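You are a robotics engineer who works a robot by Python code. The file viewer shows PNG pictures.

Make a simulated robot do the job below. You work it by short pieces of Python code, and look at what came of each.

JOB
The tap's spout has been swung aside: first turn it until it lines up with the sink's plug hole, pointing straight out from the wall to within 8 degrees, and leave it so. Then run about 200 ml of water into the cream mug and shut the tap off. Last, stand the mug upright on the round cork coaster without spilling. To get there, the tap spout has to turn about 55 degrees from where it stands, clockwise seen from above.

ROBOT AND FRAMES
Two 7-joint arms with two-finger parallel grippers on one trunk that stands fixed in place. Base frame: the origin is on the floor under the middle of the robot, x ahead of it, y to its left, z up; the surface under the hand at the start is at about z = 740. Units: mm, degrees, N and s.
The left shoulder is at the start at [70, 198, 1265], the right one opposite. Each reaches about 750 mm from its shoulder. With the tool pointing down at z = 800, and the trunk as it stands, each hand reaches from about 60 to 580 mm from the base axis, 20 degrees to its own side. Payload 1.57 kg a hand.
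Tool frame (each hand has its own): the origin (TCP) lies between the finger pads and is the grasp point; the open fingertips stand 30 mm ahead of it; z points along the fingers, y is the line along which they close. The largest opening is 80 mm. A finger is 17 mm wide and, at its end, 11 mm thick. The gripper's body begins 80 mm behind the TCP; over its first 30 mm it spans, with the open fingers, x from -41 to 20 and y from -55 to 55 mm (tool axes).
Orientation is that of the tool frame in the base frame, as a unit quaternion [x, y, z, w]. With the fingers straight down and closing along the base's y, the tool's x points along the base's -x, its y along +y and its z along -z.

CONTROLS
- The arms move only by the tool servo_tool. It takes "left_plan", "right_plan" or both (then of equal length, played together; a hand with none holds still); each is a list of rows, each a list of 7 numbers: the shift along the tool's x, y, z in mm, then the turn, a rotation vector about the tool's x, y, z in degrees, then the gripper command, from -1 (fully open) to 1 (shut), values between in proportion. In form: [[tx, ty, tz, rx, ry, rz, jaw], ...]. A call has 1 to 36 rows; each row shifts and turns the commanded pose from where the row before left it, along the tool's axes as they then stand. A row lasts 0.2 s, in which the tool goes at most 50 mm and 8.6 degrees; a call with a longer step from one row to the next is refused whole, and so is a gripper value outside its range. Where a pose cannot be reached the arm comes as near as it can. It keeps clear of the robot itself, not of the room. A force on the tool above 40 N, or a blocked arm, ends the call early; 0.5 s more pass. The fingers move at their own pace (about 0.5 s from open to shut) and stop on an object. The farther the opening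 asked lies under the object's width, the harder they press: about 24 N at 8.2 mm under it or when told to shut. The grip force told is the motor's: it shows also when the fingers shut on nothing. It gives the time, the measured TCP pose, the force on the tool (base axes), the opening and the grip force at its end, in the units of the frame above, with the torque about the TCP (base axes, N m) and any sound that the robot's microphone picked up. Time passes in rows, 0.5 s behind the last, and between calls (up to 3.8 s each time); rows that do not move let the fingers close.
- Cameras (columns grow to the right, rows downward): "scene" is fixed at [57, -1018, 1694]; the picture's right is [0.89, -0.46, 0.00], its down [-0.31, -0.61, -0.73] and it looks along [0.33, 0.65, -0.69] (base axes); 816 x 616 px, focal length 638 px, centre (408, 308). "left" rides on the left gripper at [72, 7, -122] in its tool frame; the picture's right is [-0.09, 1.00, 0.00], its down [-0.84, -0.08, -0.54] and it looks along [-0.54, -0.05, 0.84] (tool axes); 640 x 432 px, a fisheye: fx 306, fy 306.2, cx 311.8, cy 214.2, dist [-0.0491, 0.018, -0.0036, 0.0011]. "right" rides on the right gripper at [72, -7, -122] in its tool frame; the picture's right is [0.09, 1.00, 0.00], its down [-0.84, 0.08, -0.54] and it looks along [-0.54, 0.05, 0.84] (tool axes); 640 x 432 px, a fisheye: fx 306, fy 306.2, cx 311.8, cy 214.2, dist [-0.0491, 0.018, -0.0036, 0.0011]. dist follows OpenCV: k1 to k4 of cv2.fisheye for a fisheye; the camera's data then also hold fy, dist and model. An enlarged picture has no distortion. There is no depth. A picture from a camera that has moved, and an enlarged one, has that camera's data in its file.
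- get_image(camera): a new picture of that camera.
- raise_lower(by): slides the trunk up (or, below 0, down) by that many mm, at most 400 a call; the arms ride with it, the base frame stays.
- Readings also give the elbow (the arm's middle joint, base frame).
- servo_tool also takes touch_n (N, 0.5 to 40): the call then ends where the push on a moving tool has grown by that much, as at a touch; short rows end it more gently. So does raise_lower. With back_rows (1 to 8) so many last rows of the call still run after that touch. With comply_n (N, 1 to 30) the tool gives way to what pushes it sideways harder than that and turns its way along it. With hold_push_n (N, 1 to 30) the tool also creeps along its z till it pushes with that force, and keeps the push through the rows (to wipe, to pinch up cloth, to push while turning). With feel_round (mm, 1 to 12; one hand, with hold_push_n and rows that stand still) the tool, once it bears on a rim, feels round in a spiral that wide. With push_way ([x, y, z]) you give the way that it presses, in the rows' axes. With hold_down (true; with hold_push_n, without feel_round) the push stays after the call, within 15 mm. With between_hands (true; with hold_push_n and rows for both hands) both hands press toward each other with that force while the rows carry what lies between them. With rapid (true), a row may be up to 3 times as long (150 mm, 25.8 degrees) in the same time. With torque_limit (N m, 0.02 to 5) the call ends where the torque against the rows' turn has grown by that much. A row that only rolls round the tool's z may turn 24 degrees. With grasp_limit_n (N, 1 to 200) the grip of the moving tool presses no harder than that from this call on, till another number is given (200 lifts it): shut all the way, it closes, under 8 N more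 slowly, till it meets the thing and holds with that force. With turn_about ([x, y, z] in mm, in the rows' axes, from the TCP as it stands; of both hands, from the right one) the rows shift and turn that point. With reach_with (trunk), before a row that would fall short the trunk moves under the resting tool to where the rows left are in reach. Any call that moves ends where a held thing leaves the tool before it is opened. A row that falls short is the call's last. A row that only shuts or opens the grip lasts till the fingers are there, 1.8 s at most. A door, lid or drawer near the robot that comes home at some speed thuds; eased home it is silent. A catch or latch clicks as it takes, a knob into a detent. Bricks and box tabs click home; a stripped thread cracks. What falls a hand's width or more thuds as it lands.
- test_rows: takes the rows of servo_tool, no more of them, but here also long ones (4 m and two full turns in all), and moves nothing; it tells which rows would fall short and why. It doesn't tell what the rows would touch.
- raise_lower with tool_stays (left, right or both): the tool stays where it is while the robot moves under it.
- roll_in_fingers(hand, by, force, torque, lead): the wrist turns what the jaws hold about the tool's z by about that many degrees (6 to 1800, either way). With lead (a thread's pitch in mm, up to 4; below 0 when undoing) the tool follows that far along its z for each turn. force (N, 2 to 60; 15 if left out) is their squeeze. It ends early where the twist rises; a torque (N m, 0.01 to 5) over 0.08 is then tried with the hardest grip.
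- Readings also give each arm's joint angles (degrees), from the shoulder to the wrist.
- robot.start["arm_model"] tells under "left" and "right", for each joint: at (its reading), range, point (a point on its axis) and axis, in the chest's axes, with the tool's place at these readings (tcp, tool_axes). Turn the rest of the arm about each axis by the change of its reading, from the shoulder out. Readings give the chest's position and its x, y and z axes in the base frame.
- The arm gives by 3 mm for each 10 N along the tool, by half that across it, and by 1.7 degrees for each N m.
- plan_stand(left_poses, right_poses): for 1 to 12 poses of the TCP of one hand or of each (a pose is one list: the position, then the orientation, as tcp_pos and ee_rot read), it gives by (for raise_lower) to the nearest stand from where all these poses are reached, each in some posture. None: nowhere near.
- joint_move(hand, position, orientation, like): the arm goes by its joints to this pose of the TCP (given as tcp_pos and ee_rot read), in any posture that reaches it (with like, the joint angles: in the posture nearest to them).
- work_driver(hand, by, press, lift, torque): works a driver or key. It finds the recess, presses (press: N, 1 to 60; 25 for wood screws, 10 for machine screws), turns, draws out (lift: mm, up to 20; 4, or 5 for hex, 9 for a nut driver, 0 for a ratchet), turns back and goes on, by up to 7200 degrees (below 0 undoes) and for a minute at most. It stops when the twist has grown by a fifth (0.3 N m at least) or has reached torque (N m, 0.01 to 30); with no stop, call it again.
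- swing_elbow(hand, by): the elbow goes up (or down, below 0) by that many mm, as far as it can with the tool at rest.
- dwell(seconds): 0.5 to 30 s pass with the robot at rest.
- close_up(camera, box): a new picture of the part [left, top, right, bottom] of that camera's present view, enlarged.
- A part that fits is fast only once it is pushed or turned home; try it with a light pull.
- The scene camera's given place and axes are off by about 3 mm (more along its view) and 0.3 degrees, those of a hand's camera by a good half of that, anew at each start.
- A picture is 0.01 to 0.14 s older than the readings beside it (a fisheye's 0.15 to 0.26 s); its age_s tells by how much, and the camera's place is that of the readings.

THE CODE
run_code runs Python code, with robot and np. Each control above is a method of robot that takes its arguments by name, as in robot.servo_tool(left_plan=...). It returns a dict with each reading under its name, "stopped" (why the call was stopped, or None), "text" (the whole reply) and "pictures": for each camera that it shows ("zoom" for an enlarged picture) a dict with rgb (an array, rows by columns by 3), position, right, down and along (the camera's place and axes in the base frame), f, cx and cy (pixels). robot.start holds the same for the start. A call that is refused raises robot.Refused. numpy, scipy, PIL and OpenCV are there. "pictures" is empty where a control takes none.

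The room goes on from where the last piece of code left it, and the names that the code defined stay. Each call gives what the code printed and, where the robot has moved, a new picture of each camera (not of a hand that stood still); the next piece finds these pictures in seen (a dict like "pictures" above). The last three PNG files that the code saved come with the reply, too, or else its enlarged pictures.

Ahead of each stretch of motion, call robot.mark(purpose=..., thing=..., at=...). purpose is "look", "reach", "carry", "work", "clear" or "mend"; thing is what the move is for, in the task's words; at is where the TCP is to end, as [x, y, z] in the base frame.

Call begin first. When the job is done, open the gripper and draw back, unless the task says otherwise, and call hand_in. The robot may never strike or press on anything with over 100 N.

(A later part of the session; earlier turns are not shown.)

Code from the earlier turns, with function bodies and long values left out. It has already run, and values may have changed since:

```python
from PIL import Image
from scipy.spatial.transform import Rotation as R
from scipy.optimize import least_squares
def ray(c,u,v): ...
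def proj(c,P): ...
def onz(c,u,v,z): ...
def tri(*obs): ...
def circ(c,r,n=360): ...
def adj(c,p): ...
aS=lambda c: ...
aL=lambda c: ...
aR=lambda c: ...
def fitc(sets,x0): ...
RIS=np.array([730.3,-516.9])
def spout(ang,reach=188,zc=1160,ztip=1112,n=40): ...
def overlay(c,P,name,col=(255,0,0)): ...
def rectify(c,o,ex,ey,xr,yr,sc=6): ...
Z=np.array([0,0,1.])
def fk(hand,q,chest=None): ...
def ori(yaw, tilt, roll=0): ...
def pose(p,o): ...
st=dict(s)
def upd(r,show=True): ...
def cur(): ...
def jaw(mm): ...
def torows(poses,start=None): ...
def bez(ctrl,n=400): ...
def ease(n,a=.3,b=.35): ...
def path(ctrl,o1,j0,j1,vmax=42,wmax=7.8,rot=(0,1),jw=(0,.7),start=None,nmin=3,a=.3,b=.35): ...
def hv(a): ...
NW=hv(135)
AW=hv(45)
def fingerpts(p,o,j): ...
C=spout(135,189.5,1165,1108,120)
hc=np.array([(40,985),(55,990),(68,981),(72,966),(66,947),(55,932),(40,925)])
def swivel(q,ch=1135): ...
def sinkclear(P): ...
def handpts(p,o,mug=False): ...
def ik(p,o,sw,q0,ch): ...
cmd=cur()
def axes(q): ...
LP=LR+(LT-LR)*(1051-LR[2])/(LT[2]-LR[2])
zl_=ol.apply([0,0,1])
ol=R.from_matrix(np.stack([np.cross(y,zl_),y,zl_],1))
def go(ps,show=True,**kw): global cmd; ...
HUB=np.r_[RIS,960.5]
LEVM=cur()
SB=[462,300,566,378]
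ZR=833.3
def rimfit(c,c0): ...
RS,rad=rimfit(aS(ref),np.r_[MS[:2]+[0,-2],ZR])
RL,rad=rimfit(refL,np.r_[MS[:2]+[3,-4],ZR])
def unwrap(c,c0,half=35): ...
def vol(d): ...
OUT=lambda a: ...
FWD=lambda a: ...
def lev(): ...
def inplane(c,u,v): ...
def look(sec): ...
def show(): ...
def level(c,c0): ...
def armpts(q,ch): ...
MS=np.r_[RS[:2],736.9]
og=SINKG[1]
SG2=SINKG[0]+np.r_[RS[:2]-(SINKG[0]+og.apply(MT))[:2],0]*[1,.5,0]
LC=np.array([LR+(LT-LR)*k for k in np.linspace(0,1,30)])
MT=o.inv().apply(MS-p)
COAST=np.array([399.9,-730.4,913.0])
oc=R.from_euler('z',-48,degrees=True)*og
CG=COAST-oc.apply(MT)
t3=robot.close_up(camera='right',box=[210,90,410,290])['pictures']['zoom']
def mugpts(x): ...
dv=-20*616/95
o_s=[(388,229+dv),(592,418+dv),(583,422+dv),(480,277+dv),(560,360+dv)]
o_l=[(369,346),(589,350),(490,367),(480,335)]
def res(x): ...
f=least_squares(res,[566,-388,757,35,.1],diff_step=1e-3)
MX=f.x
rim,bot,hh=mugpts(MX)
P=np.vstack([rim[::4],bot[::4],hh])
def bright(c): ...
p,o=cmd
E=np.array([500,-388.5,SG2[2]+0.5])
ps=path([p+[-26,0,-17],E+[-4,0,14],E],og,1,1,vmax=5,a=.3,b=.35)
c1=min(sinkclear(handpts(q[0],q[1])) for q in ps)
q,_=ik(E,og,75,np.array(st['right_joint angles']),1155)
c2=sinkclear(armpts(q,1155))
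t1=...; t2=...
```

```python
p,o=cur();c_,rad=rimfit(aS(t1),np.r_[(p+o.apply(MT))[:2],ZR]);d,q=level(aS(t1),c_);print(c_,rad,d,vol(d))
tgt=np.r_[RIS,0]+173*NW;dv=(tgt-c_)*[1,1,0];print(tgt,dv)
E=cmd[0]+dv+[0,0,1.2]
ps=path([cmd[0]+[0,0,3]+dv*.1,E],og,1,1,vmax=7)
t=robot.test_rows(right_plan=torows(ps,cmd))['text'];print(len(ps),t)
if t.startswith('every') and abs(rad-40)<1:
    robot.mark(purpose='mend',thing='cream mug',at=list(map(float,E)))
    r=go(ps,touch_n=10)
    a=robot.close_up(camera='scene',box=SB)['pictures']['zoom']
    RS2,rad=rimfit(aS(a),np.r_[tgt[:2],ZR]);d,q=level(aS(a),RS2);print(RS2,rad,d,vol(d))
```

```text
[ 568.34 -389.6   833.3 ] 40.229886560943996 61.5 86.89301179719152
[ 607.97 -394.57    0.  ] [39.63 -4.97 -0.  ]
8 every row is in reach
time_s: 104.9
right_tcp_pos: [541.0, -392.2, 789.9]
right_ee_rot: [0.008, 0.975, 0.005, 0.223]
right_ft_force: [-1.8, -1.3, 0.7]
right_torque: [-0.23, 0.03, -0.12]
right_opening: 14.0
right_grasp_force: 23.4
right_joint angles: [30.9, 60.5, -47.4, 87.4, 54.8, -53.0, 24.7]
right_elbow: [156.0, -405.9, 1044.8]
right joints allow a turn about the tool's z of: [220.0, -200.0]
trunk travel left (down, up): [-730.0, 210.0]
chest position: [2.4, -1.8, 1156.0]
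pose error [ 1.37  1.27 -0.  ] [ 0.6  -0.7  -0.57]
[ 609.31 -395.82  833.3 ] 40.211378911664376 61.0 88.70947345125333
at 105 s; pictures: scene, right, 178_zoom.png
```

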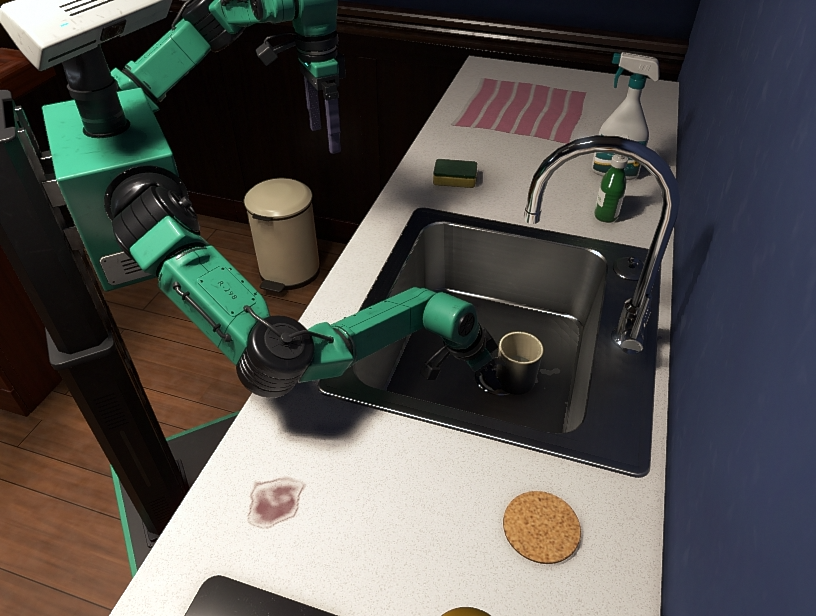

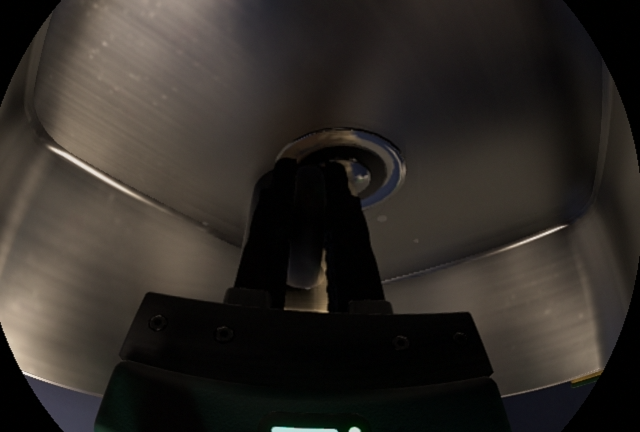

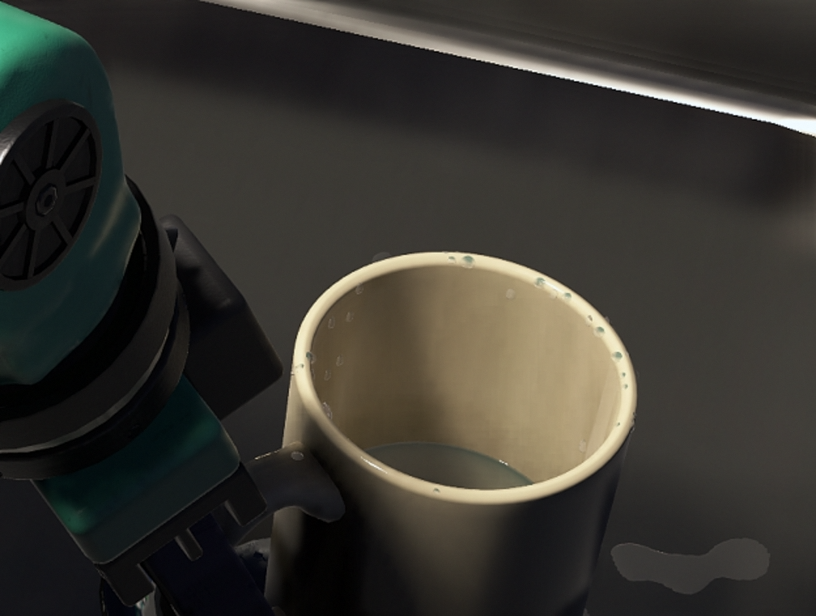

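```python
robot.mark(purpose='mend',thing="tap's lever",at=list(map(float,LEVM[0])))
r=go([(cmd[0],cmd[1],jaw(36))],False);print(st['right_opening'],st['right_ft_force'])
p,o=cmd;zt=o.apply([0,0,1])
LG2=np.array([676.6,-560.3,1054.3])
ps=path([p-180*zt,[470,-430,1020],LG2-200*zl_,LG2],ol,jaw(36),jaw(32),rot=(.12,.75),start=cmd,b=.42)
t=robot.test_rows(right_plan=torows(ps,cmd))['text'];print(len(ps),t)
MC=np.vstack([circ(RS2-[0,0,z],40,40) for z in (0,27,57)])
c1=np.round([sinkclear(handpts(q[0],q[1])) for q in ps])
c2=np.round([np.min(np.linalg.norm(np.vstack([handpts(q[0],q[1])[:16],fingerpts(*q)])[:,None]-C[None],axis=2))-12 for q in ps])
c3=np.round([np.min(np.linalg.norm(fingerpts(*q)[:,None]-LC[None],axis=2))-6 for q in ps])
c4=np.round([np.min(np.linalg.norm(fingerpts(*q)[:,None]-MC[None],axis=2)) for q in ps]);print(c1,c2,c3,c4,sep='\n')
if t.startswith('every') and c1.min()>25 and c2.min()>15 and c3.min()>=8:
    r=go(ps);p,o=cur();print('pin in tool',o.inv().apply(LP-p))
    SB=[470,305,574,383]
    a=robot.close_up(camera='scene',box=SB)['pictures']['zoom']
    RS2,rad=rimfit(aS(a),RS2);d,q=level(aS(a),RS2);print(RS2,rad,d,vol(d))
    LB=[118,198,178,258]
    b=robot.close_up(camera='left',box=LB)['pictures']['zoom']
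    RL2,rad=rimfit(b,RS2+RL-RS);d,q=level(b,RL2);print(RL2,rad,d,vol(d))
```

```text
35.8 [0.3, 0.0, -0.4]
18 every row is in reach
[ 46.  42.  46.  39.  40.  42.  54.  69.  83.  92.  97. 101. 106. 110.
 112. 105.  98.  96.]
[192. 184. 169. 154. 148. 142. 132. 123. 105.  88.  76.  61.  59.  44.
  30.  24.  22.  22.]
[241. 240. 240. 239. 231. 218. 208. 197. 178. 150. 116.  81.  49.  23.
  10.  10.   9.   9.]
[ 14.  18.  27.  37.  55.  87. 115. 146. 174. 197. 214. 226. 233. 237.
 238. 238. 239. 239.]
time_s: 109.9
right_tcp_pos: [673.5, -563.8, 1051.7]
right_ee_rot: [0.205, 0.749, -0.121, 0.619]
right_ft_force: [1.4, -0.3, -0.5]
right_torque: [-0.01, 0.03, 0.0]
right_opening: 32.7
right_grasp_force: 0.0
right_joint angles: [56.6, 58.8, -58.3, 56.7, -0.6, -20.7, 83.2]
right_elbow: [203.3, -401.6, 1086.5]
right joints allow a turn about the tool's z of: [290.0, -340.0]
trunk travel left (down, up): [-730.0, 210.0]
chest position: [3.1, -2.2, 1155.2]
pose error [-3.1 -3.5 -2.6] [ 0.65 -0.51 -0.54]
pin in tool [-1.05  5.33 10.27]
[ 608.83 -395.04  833.3 ] 39.96226145832258 62.25 84.17157914855568
[ 609.27 -397.75  833.3 ] 40.3376532451135 62.25 84.17157914855568
at 110 s; pictures: scene, right, 183_zoom.png, 184_zoom.png
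```

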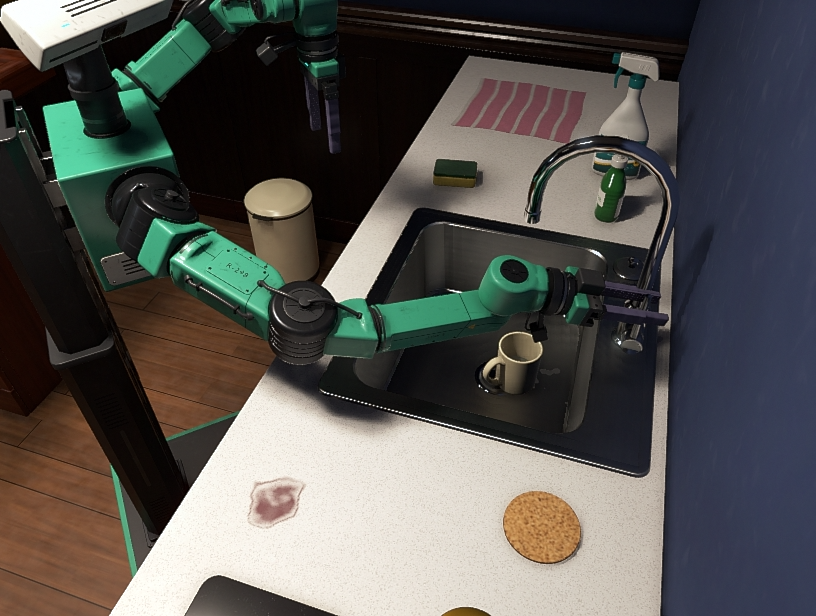

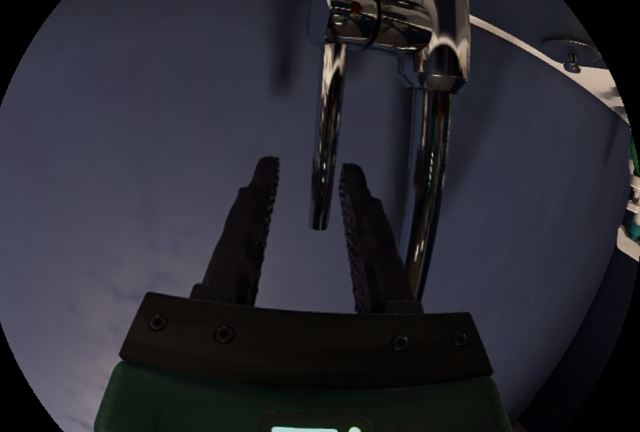

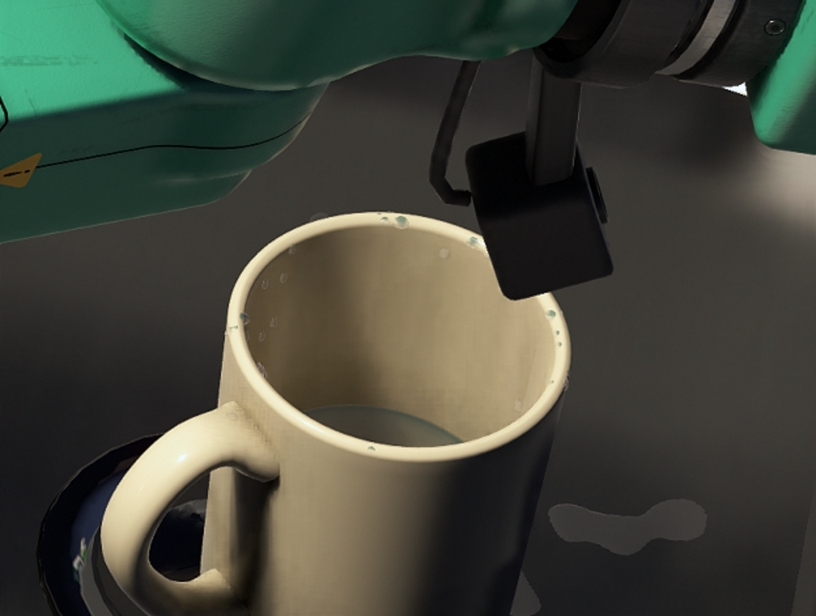

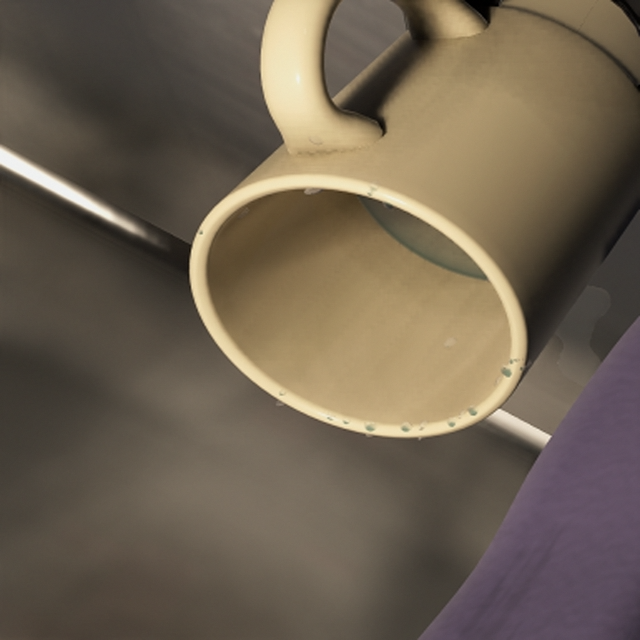

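```python
g=cmd[0]+cmd[1].apply([0,4.2,0])
r=go([(g,cmd[1],jaw(22)),(g,cmd[1],1)],False,grasp_limit_n=12)
p,o=cur();print(st['right_opening'],st['right_ft_force'],'pin in tool',o.inv().apply(LP-p))
LEVM=cur();L0c=cmd;off=cmd[0]-p
FWD=lambda a:(lambda Rr,c:(c+Rr.apply(L0c[0]-c),Rr*L0c[1],1))(R.from_rotvec(-AW*np.radians(a)),HUB+off)
robot.mark(purpose='mend',thing="tap's lever",at=list(map(float,FWD(6.5)[0])))
r=go([FWD(a) for a in (1,2.5,4.2,5.6,6.5)],False);lev();print(st['right_ft_force'])
TV=[];wait=1.0;t0=st['time_s'];rate=None
while True:
    r=upd(robot.dwell(seconds=wait),False)
    b=robot.close_up(camera='left',box=LB)['pictures']['zoom']
    d,q=level(b,rimfit(b,RL2)[0]);v=vol(d);TV.append((st['time_s'],v))
    if len(TV)<2: print(TV);wait=1.0;continue
    rate=np.polyfit(*np.array(TV[-4:]).T,1)[0];print(st['time_s'],d,round(q,2),round(v),round(rate,2))
    if q<.08 or st['time_s']-t0>45: print('doubt');break
    left=(198-v)/max(rate,1)-1.7
    if left<3.5:
        if left>.5: upd(robot.dwell(seconds=float(left)),False)
        break
    wait=float(min(4,left*.6-.8))
robot.mark(purpose='mend',thing="tap's lever",at=list(map(float,FWD(0)[0])))
r=go([FWD(a) for a in (4.3,1.8,0,-1.2,-2)]);lev()
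a=robot.close_up(camera='scene',box=[430,190,690,386])['pictures']['zoom']
a=robot.close_up(camera='scene',box=SB)['pictures']['zoom'];d,q=level(aS(a),RS2);print('scene',d,q,vol(d))
b=robot.close_up(camera='left',box=LB)['pictures']['zoom'];d,q=level(b,rimfit(b,RL2)[0]);print('left',d,q,vol(d))
```

```text
11.6 [1.4, -0.1, 1.8] pin in tool [-0.66 -1.04 10.56]
t 112.7 moved out 0.2 fwd 8.1 z -0.5 angle 5.0
[4.5, -1.1, 2.4]
[(114.1, np.float64(104.21971582140863))]
116.0 53.25 0.24 117 6.77
121.0 45.25 0.24 147 6.13
125.2 37.0 0.24 178 6.55
time_s: 129.3
right_tcp_pos: [676.5, -557.9, 1053.3]
right_ee_rot: [0.208, 0.758, -0.116, 0.607]
right_ft_force: [-7.8, 6.7, 0.3]
right_torque: [-0.18, 0.08, 0.02]
right_opening: 11.6
right_grasp_force: 10.9
right_joint angles: [60.9, 59.0, -64.1, 56.8, 5.8, -21.7, 80.4]
right_elbow: [206.7, -401.2, 1091.9]
right joints allow a turn about the tool's z of: [270.0, -330.0]
trunk travel left (down, up): [-730.0, 210.0]
chest position: [1.1, 0.9, 1153.5]
pose error [-4.26  0.93 -1.51] [ 0.28 -0.4  -0.42]
t 129.3 moved out -0.4 fwd -0.1 z 0.7 angle -0.0
scene 31.5 0.30215370167697664 198.98820186764786
left 30.25 0.26409198413013324 203.79732789345667
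at 129 s; pictures: scene, right, 198_zoom.png, 199_zoom.png, 200_zoom.png
```

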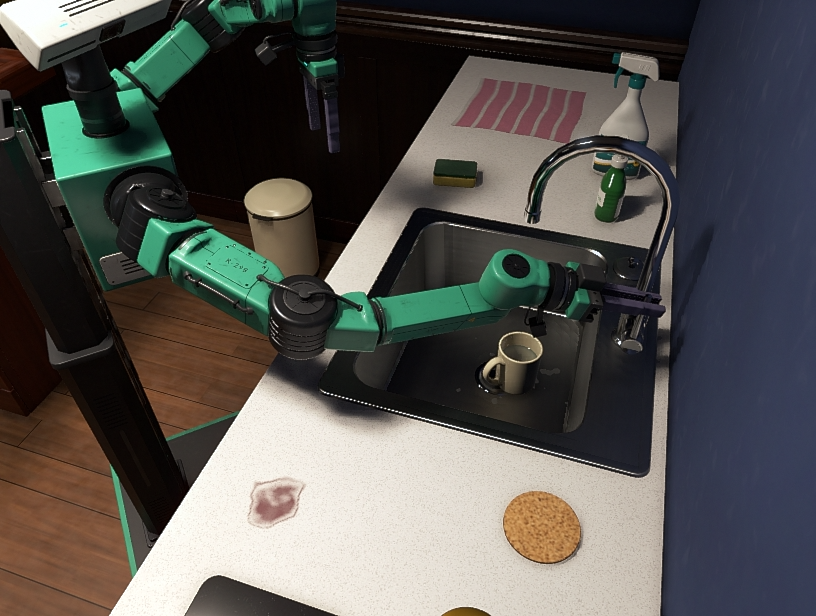

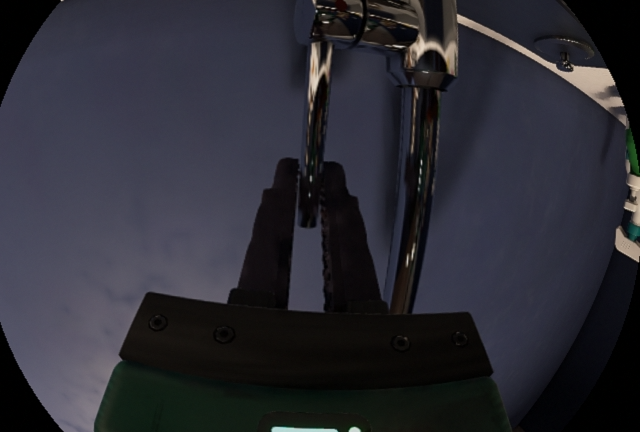

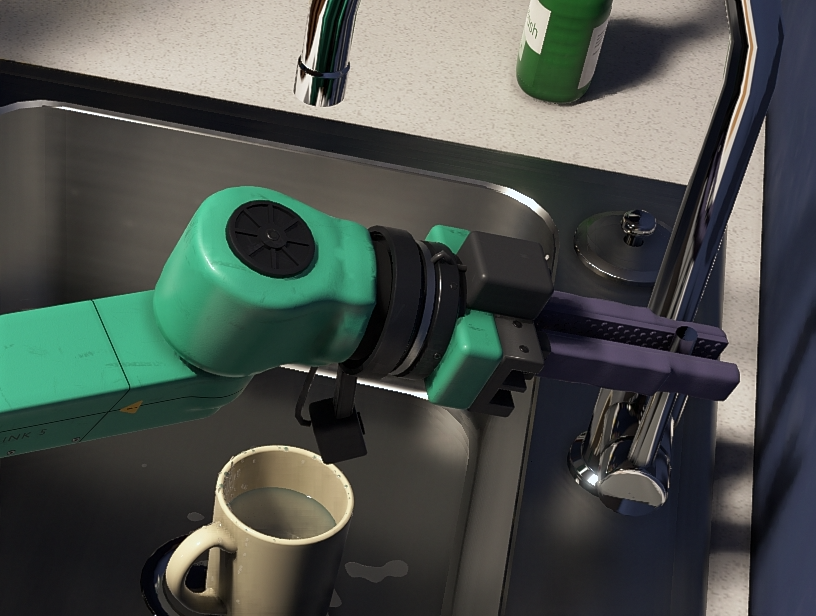

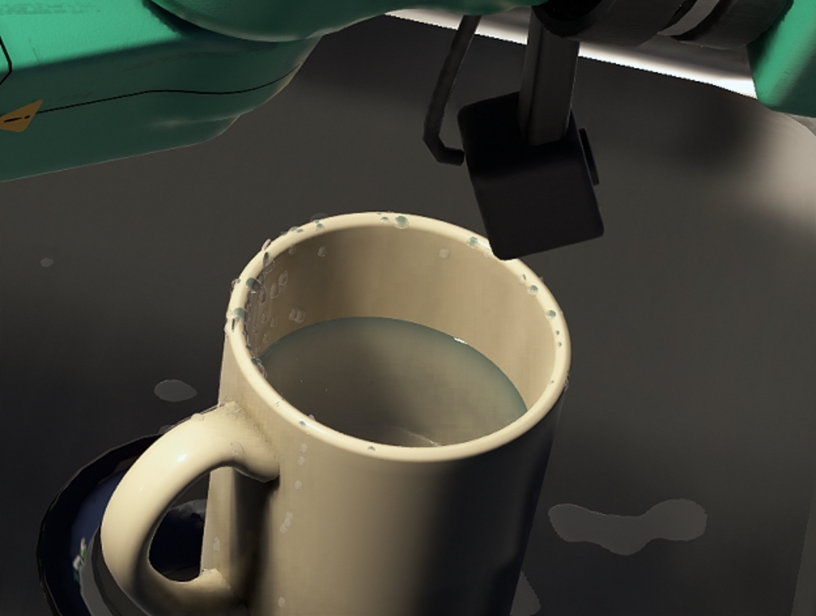

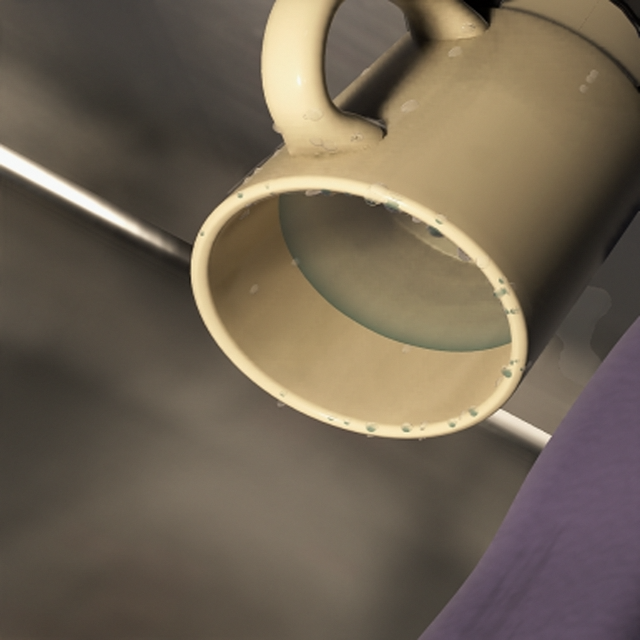

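```python
def rimgrasp(c,h,t=33,D=26):
    o=ori(h,t);H=hv(h);Lf=hv(h+90);tr=np.radians(t)
    tip=c+35.8*Lf+(-2.5+8.5*np.cos(tr))*H+Z*(-D+8.5*np.sin(tr))
    return tip-30*o.apply([0,0,1]),o
RC=np.array([608.8,-394.5,ZR])
RG,orim=rimgrasp(RC,-12);zr_=orim.apply([0,0,1])
CG,oc=rimgrasp(COAST+[0,0,96.4],-41)
for p,o in((RG,orim),(CG,oc),(CG+[0,0,35],oc)):
    print(p,round(np.linalg.norm(p-210*o.apply([0,0,1])-[70,-198,1155])),robot.plan_stand(right_poses=[pose(p,o)])['text'])
robot.mark(purpose='clear',thing="tap's lever",at=list(map(float,cmd[0])))
r=go([(cmd[0],cmd[1],jaw(32))],False);print(st['right_opening'],st['right_ft_force'],cur()[1].inv().apply(LP-cur()[0]),cur()[0]-cmd[0])
PRE=RG-55*zr_
p,o=cmd;zt=o.apply([0,0,1])
ps=path([p-200*zt,PRE-150*zr_+[-10,-55,0],PRE],orim,jaw(32),jaw(34),rot=(.15,.95),start=cmd)
t=robot.test_rows(right_plan=torows(ps+[(RG,orim,0)],cmd))['text'];print(len(ps),t)
def bodypts(p,o):return p+o.apply([[x,y,z] for x in(-60,-30,0,25) for y in(-55,-25,0,25,55) for z in np.arange(-80,-260,-25)])
c1=np.round([sinkclear(handpts(q[0],q[1])) for q in ps])
c2=np.round([np.min(np.linalg.norm(np.vstack([bodypts(q[0],q[1]),fingerpts(*q)])[:,None]-C[None],axis=2))-12 for q in ps])
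c3=np.round([np.min(np.linalg.norm(fingerpts(*q)[:,None]-LC[None],axis=2))-6 for q in ps])
c4=np.round([np.min(np.linalg.norm(fingerpts(*q)[:,None]-MC[None],axis=2)) for q in ps])
c5=np.round([np.min(np.linalg.norm(q[0]-210*q[1].apply([0,0,1])-C,axis=1))-12 for q in ps]);print(c1,c2,c3,c4,c5,sep='\n')
if t.startswith('every') and c1.min()>25 and c2.min()>15 and c3.min()>=7 and c4.min()>15 and c5.min()>105:
    robot.mark(purpose='reach',thing='cream mug',at=list(map(float,RG)))
    r=go(ps,grasp_limit_n=200);print(swivel(st['right_joint angles'],1156),sinkclear(armpts(st['right_joint angles'],1156)))
    a=robot.close_up(camera='right',box=[160,70,380,290])['pictures']['zoom'];overlay(a,circ(RC,39.8,90),'o1.png');print(rimfit(a,RC))
    Image.fromarray(robot.close_up(camera='scene',box=[590,280,680,365])['pictures']['zoom']['rgb']).save('o2.png')
```

```text
[ 604.79 -357.05  837.09] 466 by: -100.0
[ 414.55 -695.7  1013.19] 496 by: 0.0
[ 414.55 -695.7  1048.19] 500 by: 0.0
32.2 [0.0, -0.2, -1.2] [-0.33  0.07 11.58] [-5.86  0.03 -1.31]
13 every row is in reach
[104. 120. 117. 119. 120. 118. 111.  91.  72.  62.  62.  60.  59.]
[19. 25. 48. 52. 53. 62. 71. 74. 77. 80. 73. 74. 73.]
[  8.   7.  28.  66. 106. 141. 169. 186. 197. 208. 217. 222. 223.]
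[241. 240. 237. 226. 212. 193. 165. 132.  97.  63.  37.  23.  20.]
[122. 131. 149. 175. 198. 215. 220. 211. 190. 165. 145. 141. 140.]
time_s: 134.1
right_tcp_pos: [573.9, -352.3, 886.4]
right_ee_rot: [0.105, 0.952, -0.024, 0.286]
right_ft_force: [-0.3, -1.0, -0.1]
right_torque: [0.02, -0.03, 0.0]
right_opening: 32.2
right_grasp_force: 0.0
right_joint angles: [52.1, 65.6, -66.2, 100.1, 47.0, -58.8, 54.3]
right_elbow: [177.1, -412.0, 1087.8]
right joints allow a turn about the tool's z of: [190.0, -230.0]
trunk travel left (down, up): [-729.0, 211.0]
chest position: [2.4, -2.5, 1155.3]
pose error [-1.59 -1.48  3.18] [ 0.73 -0.52 -0.34]
(np.float64(80.33844862566669), np.float64(174.5157668580058), array([ 176.65, -414.61, 1088.52])) 82.06644533211977
(array([ 606.03, -394.98,  833.3 ]), np.float64(39.052235952782915))
at 134 s; pictures: scene, right, o1.png, o2.png
```

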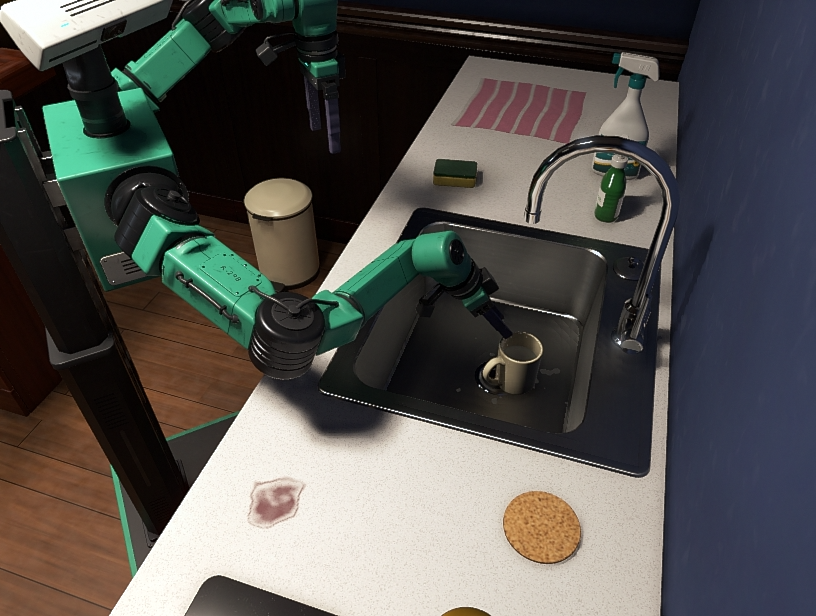

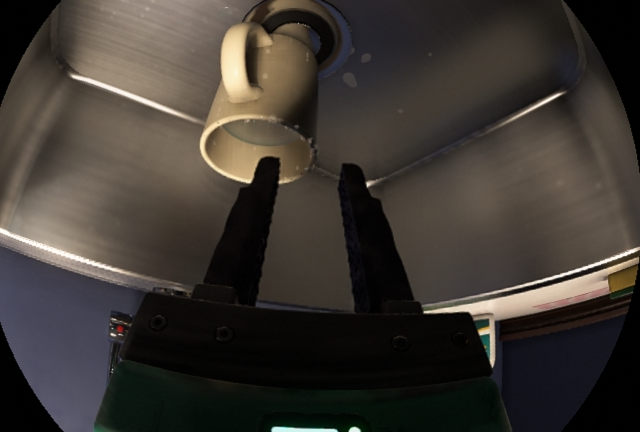

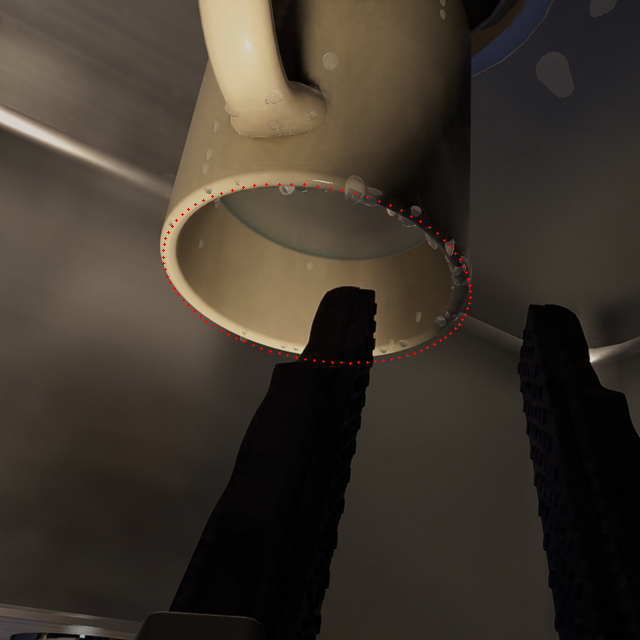

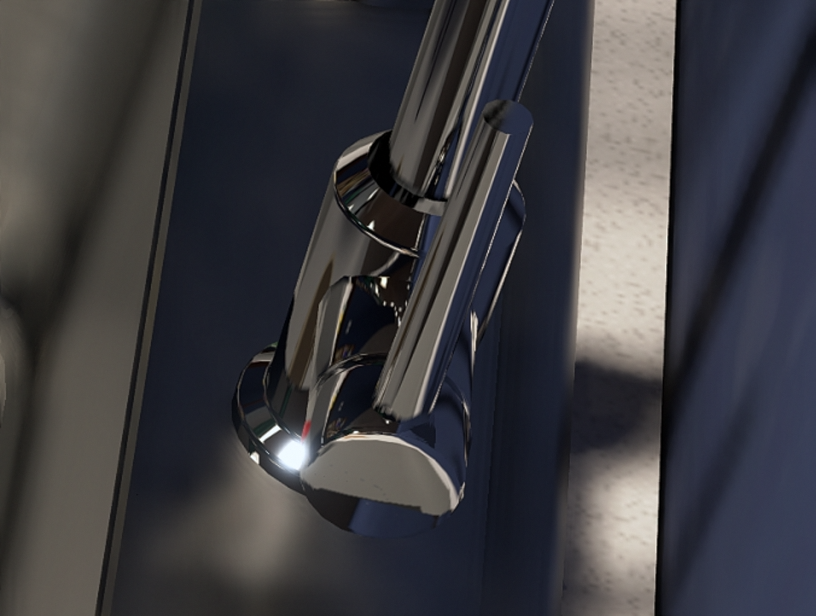

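```python
RC=np.array([607.8,-394.8,833.0]);RG,orim=rimgrasp(RC,-12)
err=cur()[0]-cmd[0]
r=go(path([RG-0.6*err],orim,jaw(32),jaw(28),vmax=16,b=.5));print(RG,cur()[0]-RG)
Image.fromarray(bright(robot.close_up(camera='scene',box=SB)['pictures']['zoom'])['rgb']).save('o1.png')
Image.fromarray(bright(robot.close_up(camera='left',box=LB)['pictures']['zoom'])['rgb']).save('o2.png')
Image.fromarray(bright(robot.close_up(camera='right',box=[160,90,380,290])['pictures']['zoom'])['rgb']).save('o3.png')
```

```text
time_s: 135.9
right_tcp_pos: [606.9, -354.7, 835.6]
right_ee_rot: [0.105, 0.952, -0.024, 0.287]
right_ft_force: [-0.8, 0.1, -0.5]
right_torque: [-0.05, -0.03, -0.02]
right_opening: 29.8
right_grasp_force: 0.0
right_joint angles: [51.3, 55.4, -68.0, 83.9, 44.7, -52.1, 50.3]
right_elbow: [204.1, -389.7, 1060.7]
right joints allow a turn about the tool's z of: [200.0, -240.0]
trunk travel left (down, up): [-729.0, 211.0]
chest position: [2.7, -2.5, 1155.3]
pose error [2.16 1.76 0.72] [ 0.72 -0.63 -0.34]
[ 603.79 -357.35  836.79] [ 3.11  2.65 -1.19]
at 136 s; pictures: scene, right, o1.png, o2.png, o3.png
```

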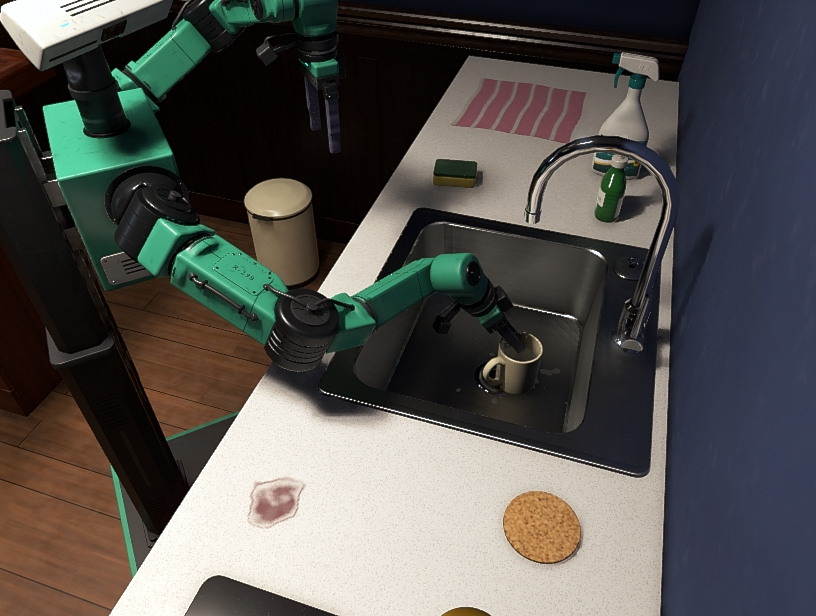

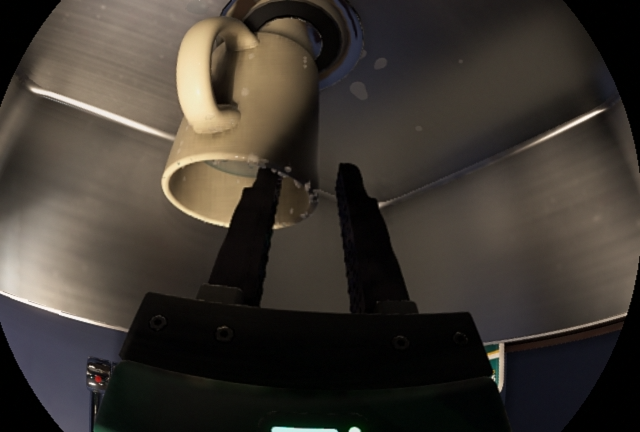

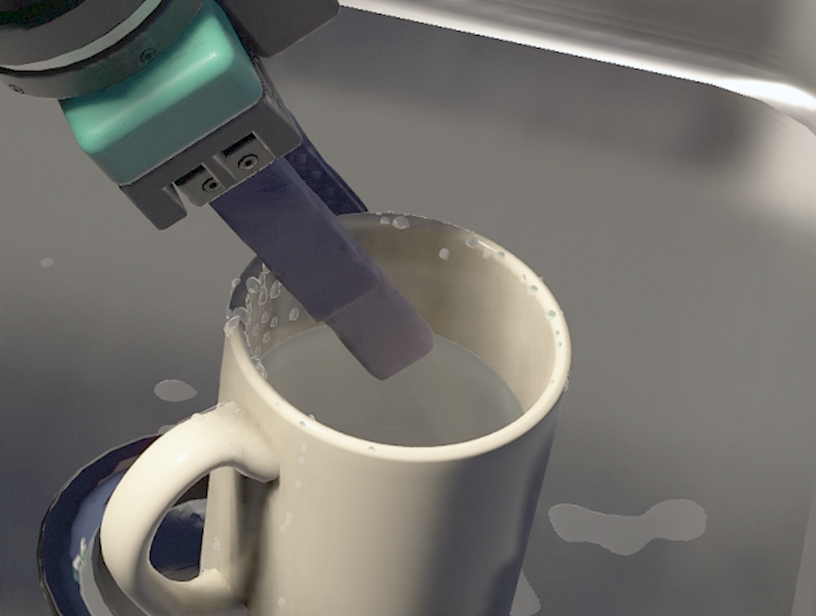

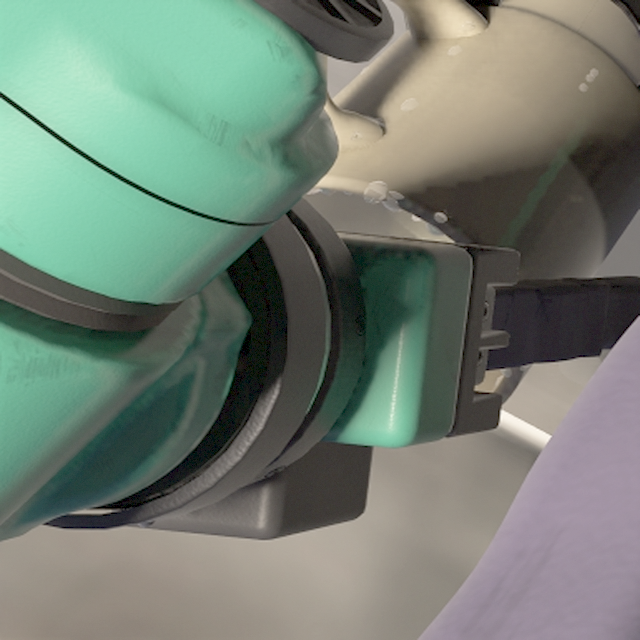

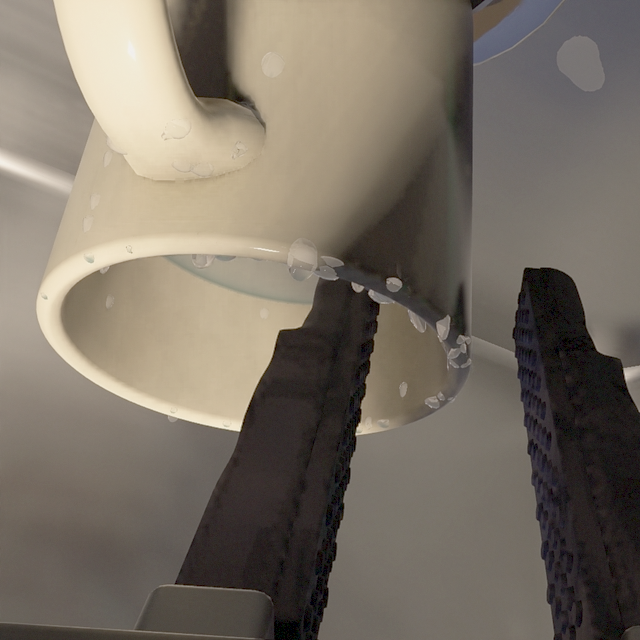

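```python
g=cmd[0]+[-2.3,-2.0,0]
r=go([(g,orim,jaw(22)),(g,orim,jaw(15)),(g,orim,jaw(10)),(g,orim,jaw(5)),(g,orim,1)]);print(cur()[0]-RG)
HBX=[150,0,400,250]
h0=robot.close_up(camera='right',box=HBX)['pictures']['zoom']
a=robot.close_up(camera='scene',box=SB)['pictures']['zoom'];c_,rad=rimfit(aS(a),RS2);print(c_,rad)
GP=cur();MT=GP[1].inv().apply(RC+(c_-RS2)-[0,0,96.2]-GP[0])
if 3<st['right_opening']<13 and st['right_grasp_force']>20:
    robot.mark(purpose='carry',thing='cream mug',at=list(map(float,CG)))
    r=go(path([cmd[0]+[0,0,13]],orim,1,1,vmax=4,a=.45,b=.45),False)
    r=upd(robot.dwell(seconds=1.5))
    h1=robot.close_up(camera='right',box=HBX)['pictures']['zoom']
    Image.fromarray(np.hstack([bright(h0)['rgb'],bright(h1)['rgb']])).save('o1.png')
    Image.fromarray(bright(robot.close_up(camera='scene',box=[460,305,590,403])['pictures']['zoom'])['rgb']).save('o2.png')
```

```text
time_s: 142.3
right_tcp_pos: [603.3, -357.5, 837.2]
right_ee_rot: [0.105, 0.953, -0.023, 0.284]
right_ft_force: [0.9, -1.0, 1.4]
right_mean force: [0.59, -0.33, 1.33]
right_torque: [-0.04, 0.12, 0.08]
right_opening: 8.9
right_grasp_force: 8.5
right_joint angles: [51.0, 56.1, -67.9, 84.6, 45.2, -52.3, 50.2]
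right_elbow: [197.6, -389.3, 1063.3]
right joints allow a turn about the tool's z of: [200.0, -240.0]
trunk travel left (down, up): [-729.0, 211.0]
chest position: [2.6, -2.5, 1155.3]
pose error [0.86 0.96 2.32] [ 0.87 -0.28 -0.31]
[-0.49 -0.15  0.41]
[ 606.59 -397.39  833.3 ] 39.99592129603554
at 142 s; pictures: scene, right, 217_zoom.png, 218_zoom.png
```

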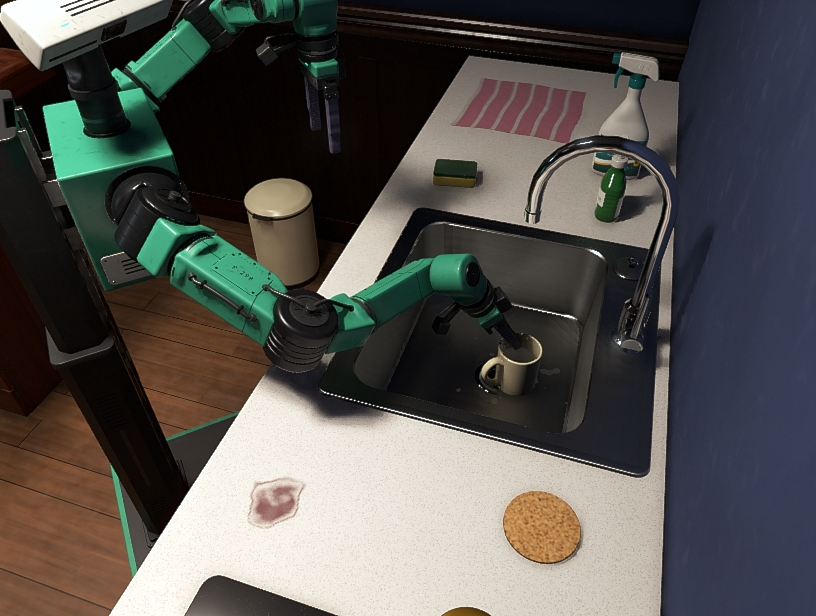

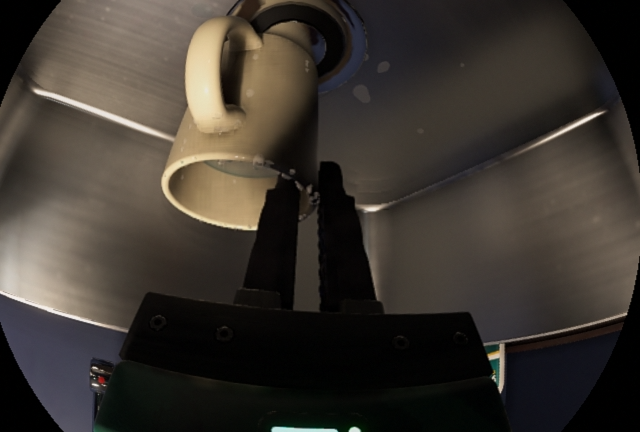

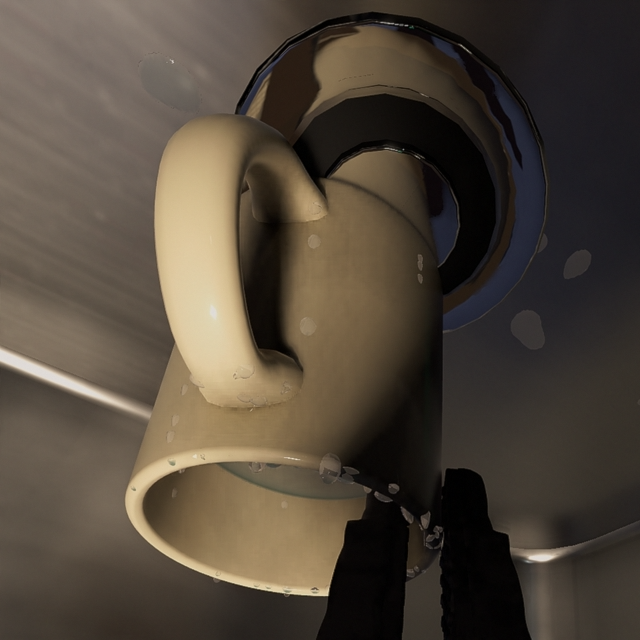

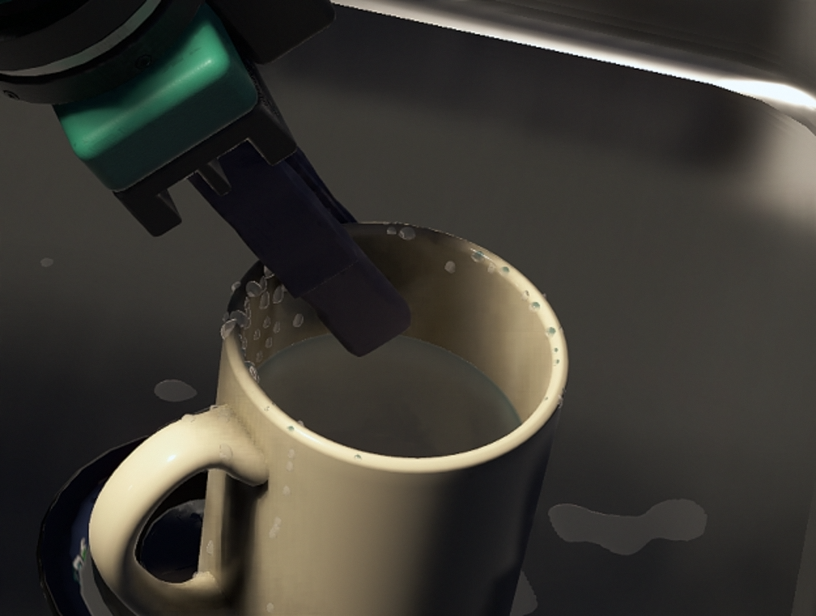

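```python
r=go([(cmd[0],cmd[1],1)],grasp_limit_n=200)
```

```text
time_s: 142.6
right_tcp_pos: [603.3, -357.5, 837.2]
right_ee_rot: [0.105, 0.953, -0.023, 0.284]
right_ft_force: [0.8, 0.0, 2.4]
right_mean force: [0.49, -0.38, 1.12]
right_torque: [-0.05, 0.13, 0.05]
right_opening: 8.9
right_grasp_force: 8.3
right_joint angles: [51.0, 56.1, -67.9, 84.6, 45.2, -52.3, 50.2]
right_elbow: [197.6, -389.3, 1063.3]
right joints allow a turn about the tool's z of: [200.0, -240.0]
trunk travel left (down, up): [-729.0, 211.0]
chest position: [2.6, -2.4, 1155.3]
pose error [0.86 0.96 2.32] [ 0.87 -0.28 -0.31]
at 143 s; pictures: scene
```

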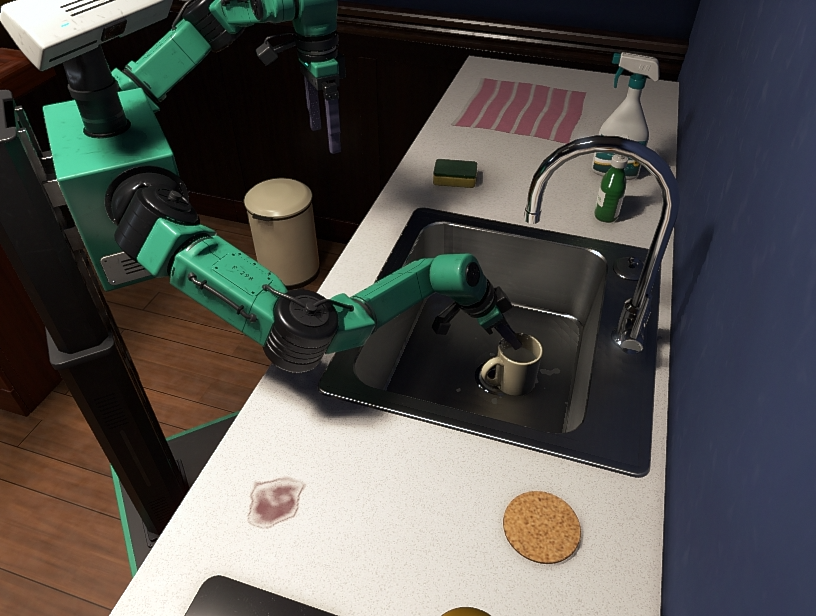

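```python
robot.mark(purpose='mend',thing='cream mug',at=list(map(float,cur()[0])))
r=go([(cmd[0],cmd[1],1)]*2,False,grasp_limit_n=40);print(st['time_s'],st['right_opening'],st['right_grasp_force'])
if st['right_grasp_force']<20:
    r=go([(cmd[0],cmd[1],jaw(16))],False,grasp_limit_n=200);print(st['time_s'],st['right_opening'],st['right_grasp_force'])
    r=go([(cmd[0],cmd[1],1)])
h0=robot.close_up(camera='right',box=HBX)['pictures']['zoom']
a=robot.close_up(camera='scene',box=SB)['pictures']['zoom'];c_,rad=rimfit(aS(a),RS2);print(c_,rad)
```

```text
143.1 8.9 9.0
144.0 15.6 0.1
time_s: 144.8
right_tcp_pos: [604.8, -357.3, 836.8]
right_ee_rot: [0.104, 0.952, -0.027, 0.287]
right_ft_force: [0.1, 0.4, 1.2]
right_mean force: [0.26, -0.44, 0.59]
right_torque: [-0.17, 0.07, 0.07]
right_opening: 8.4
right_grasp_force: 24.6
right_joint angles: [50.9, 56.2, -67.9, 84.8, 44.4, -52.2, 50.5]
right_elbow: [201.0, -390.8, 1063.7]
right joints allow a turn about the tool's z of: [200.0, -240.0]
trunk travel left (down, up): [-729.0, 211.0]
chest position: [2.8, -2.4, 1155.3]
pose error [2.36 1.16 1.92] [ 0.36 -0.59 -0.33]
[ 606.17 -397.03  833.3 ] 40.25901330881693
at 146 s; pictures: scene, 225_zoom.png, 226_zoom.png
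```

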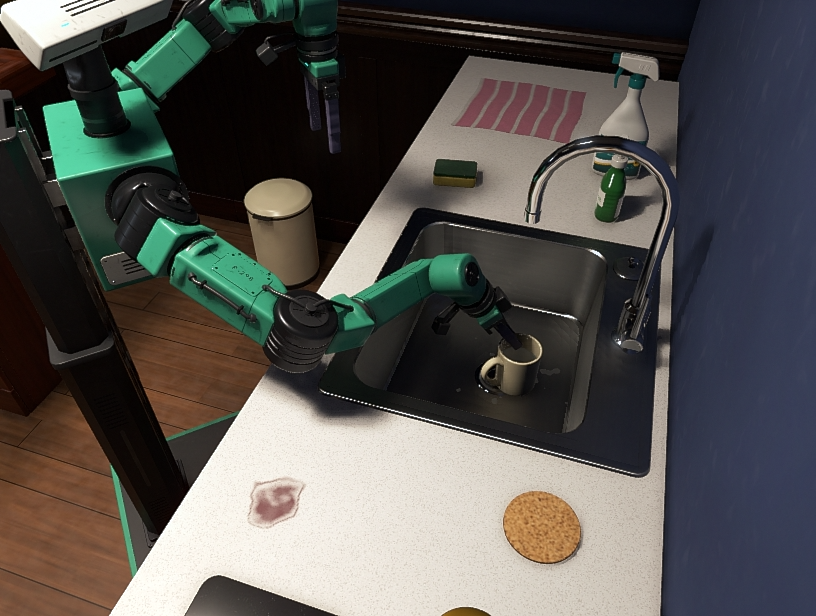

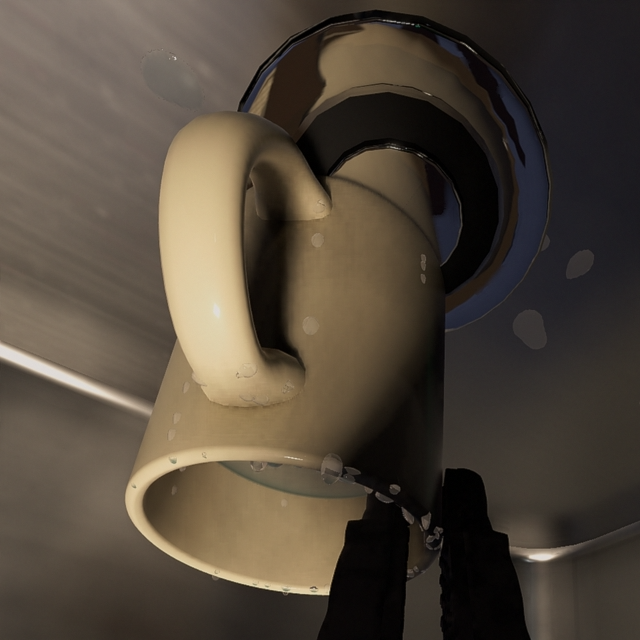

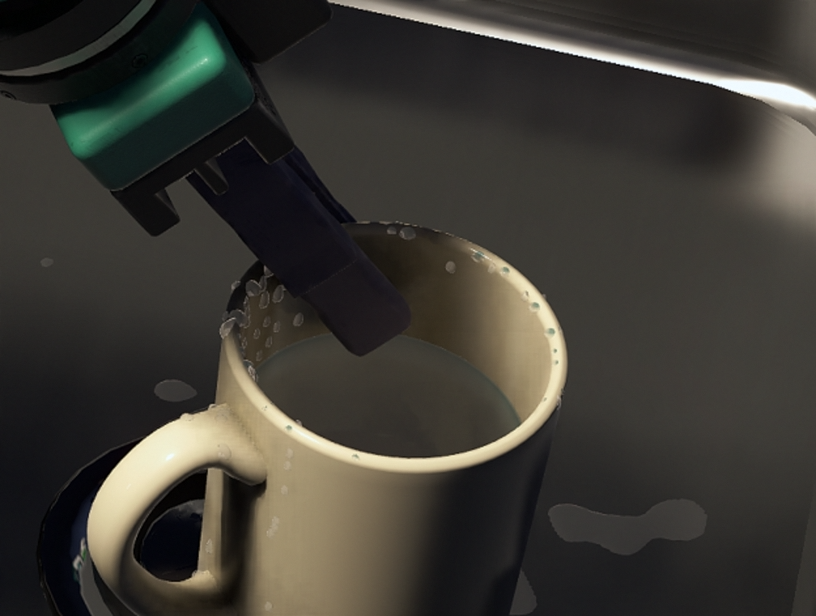

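```python
GP=cur();MT=GP[1].inv().apply(np.array([606,-396.8,736.9])-GP[0])
robot.mark(purpose='carry',thing='cream mug',at=list(map(float,CG)))
r=go(path([cmd[0]+[0,0,14]],orim,1,1,vmax=4,a=.45,b=.45),False)
r=upd(robot.dwell(seconds=1.5))
h1=robot.close_up(camera='right',box=HBX)['pictures']['zoom']
Image.fromarray(np.hstack([bright(h0)['rgb'],bright(h1)['rgb']])).save('o1.png')
Image.fromarray(bright(robot.close_up(camera='scene',box=[460,305,590,403])['pictures']['zoom'])['rgb']).save('o2.png')
```

```text
time_s: 149.0
right_tcp_pos: [601.6, -357.3, 850.6]
right_ee_rot: [0.106, 0.953, -0.024, 0.284]
right_ft_force: [0.2, 0.2, -5.0]
right_mean force: [-0.03, 0.1, -5.33]
right_torque: [0.19, -0.02, 0.03]
right_opening: 8.0
right_grasp_force: 24.0
right_joint angles: [51.5, 57.6, -67.0, 87.4, 45.6, -54.4, 50.5]
right_elbow: [199.0, -392.0, 1070.3]
trunk travel left (down, up): [-729.0, 211.0]
chest position: [5.0, -1.8, 1155.0]
at 149 s; pictures: scene, right, o1.png, o2.png
```

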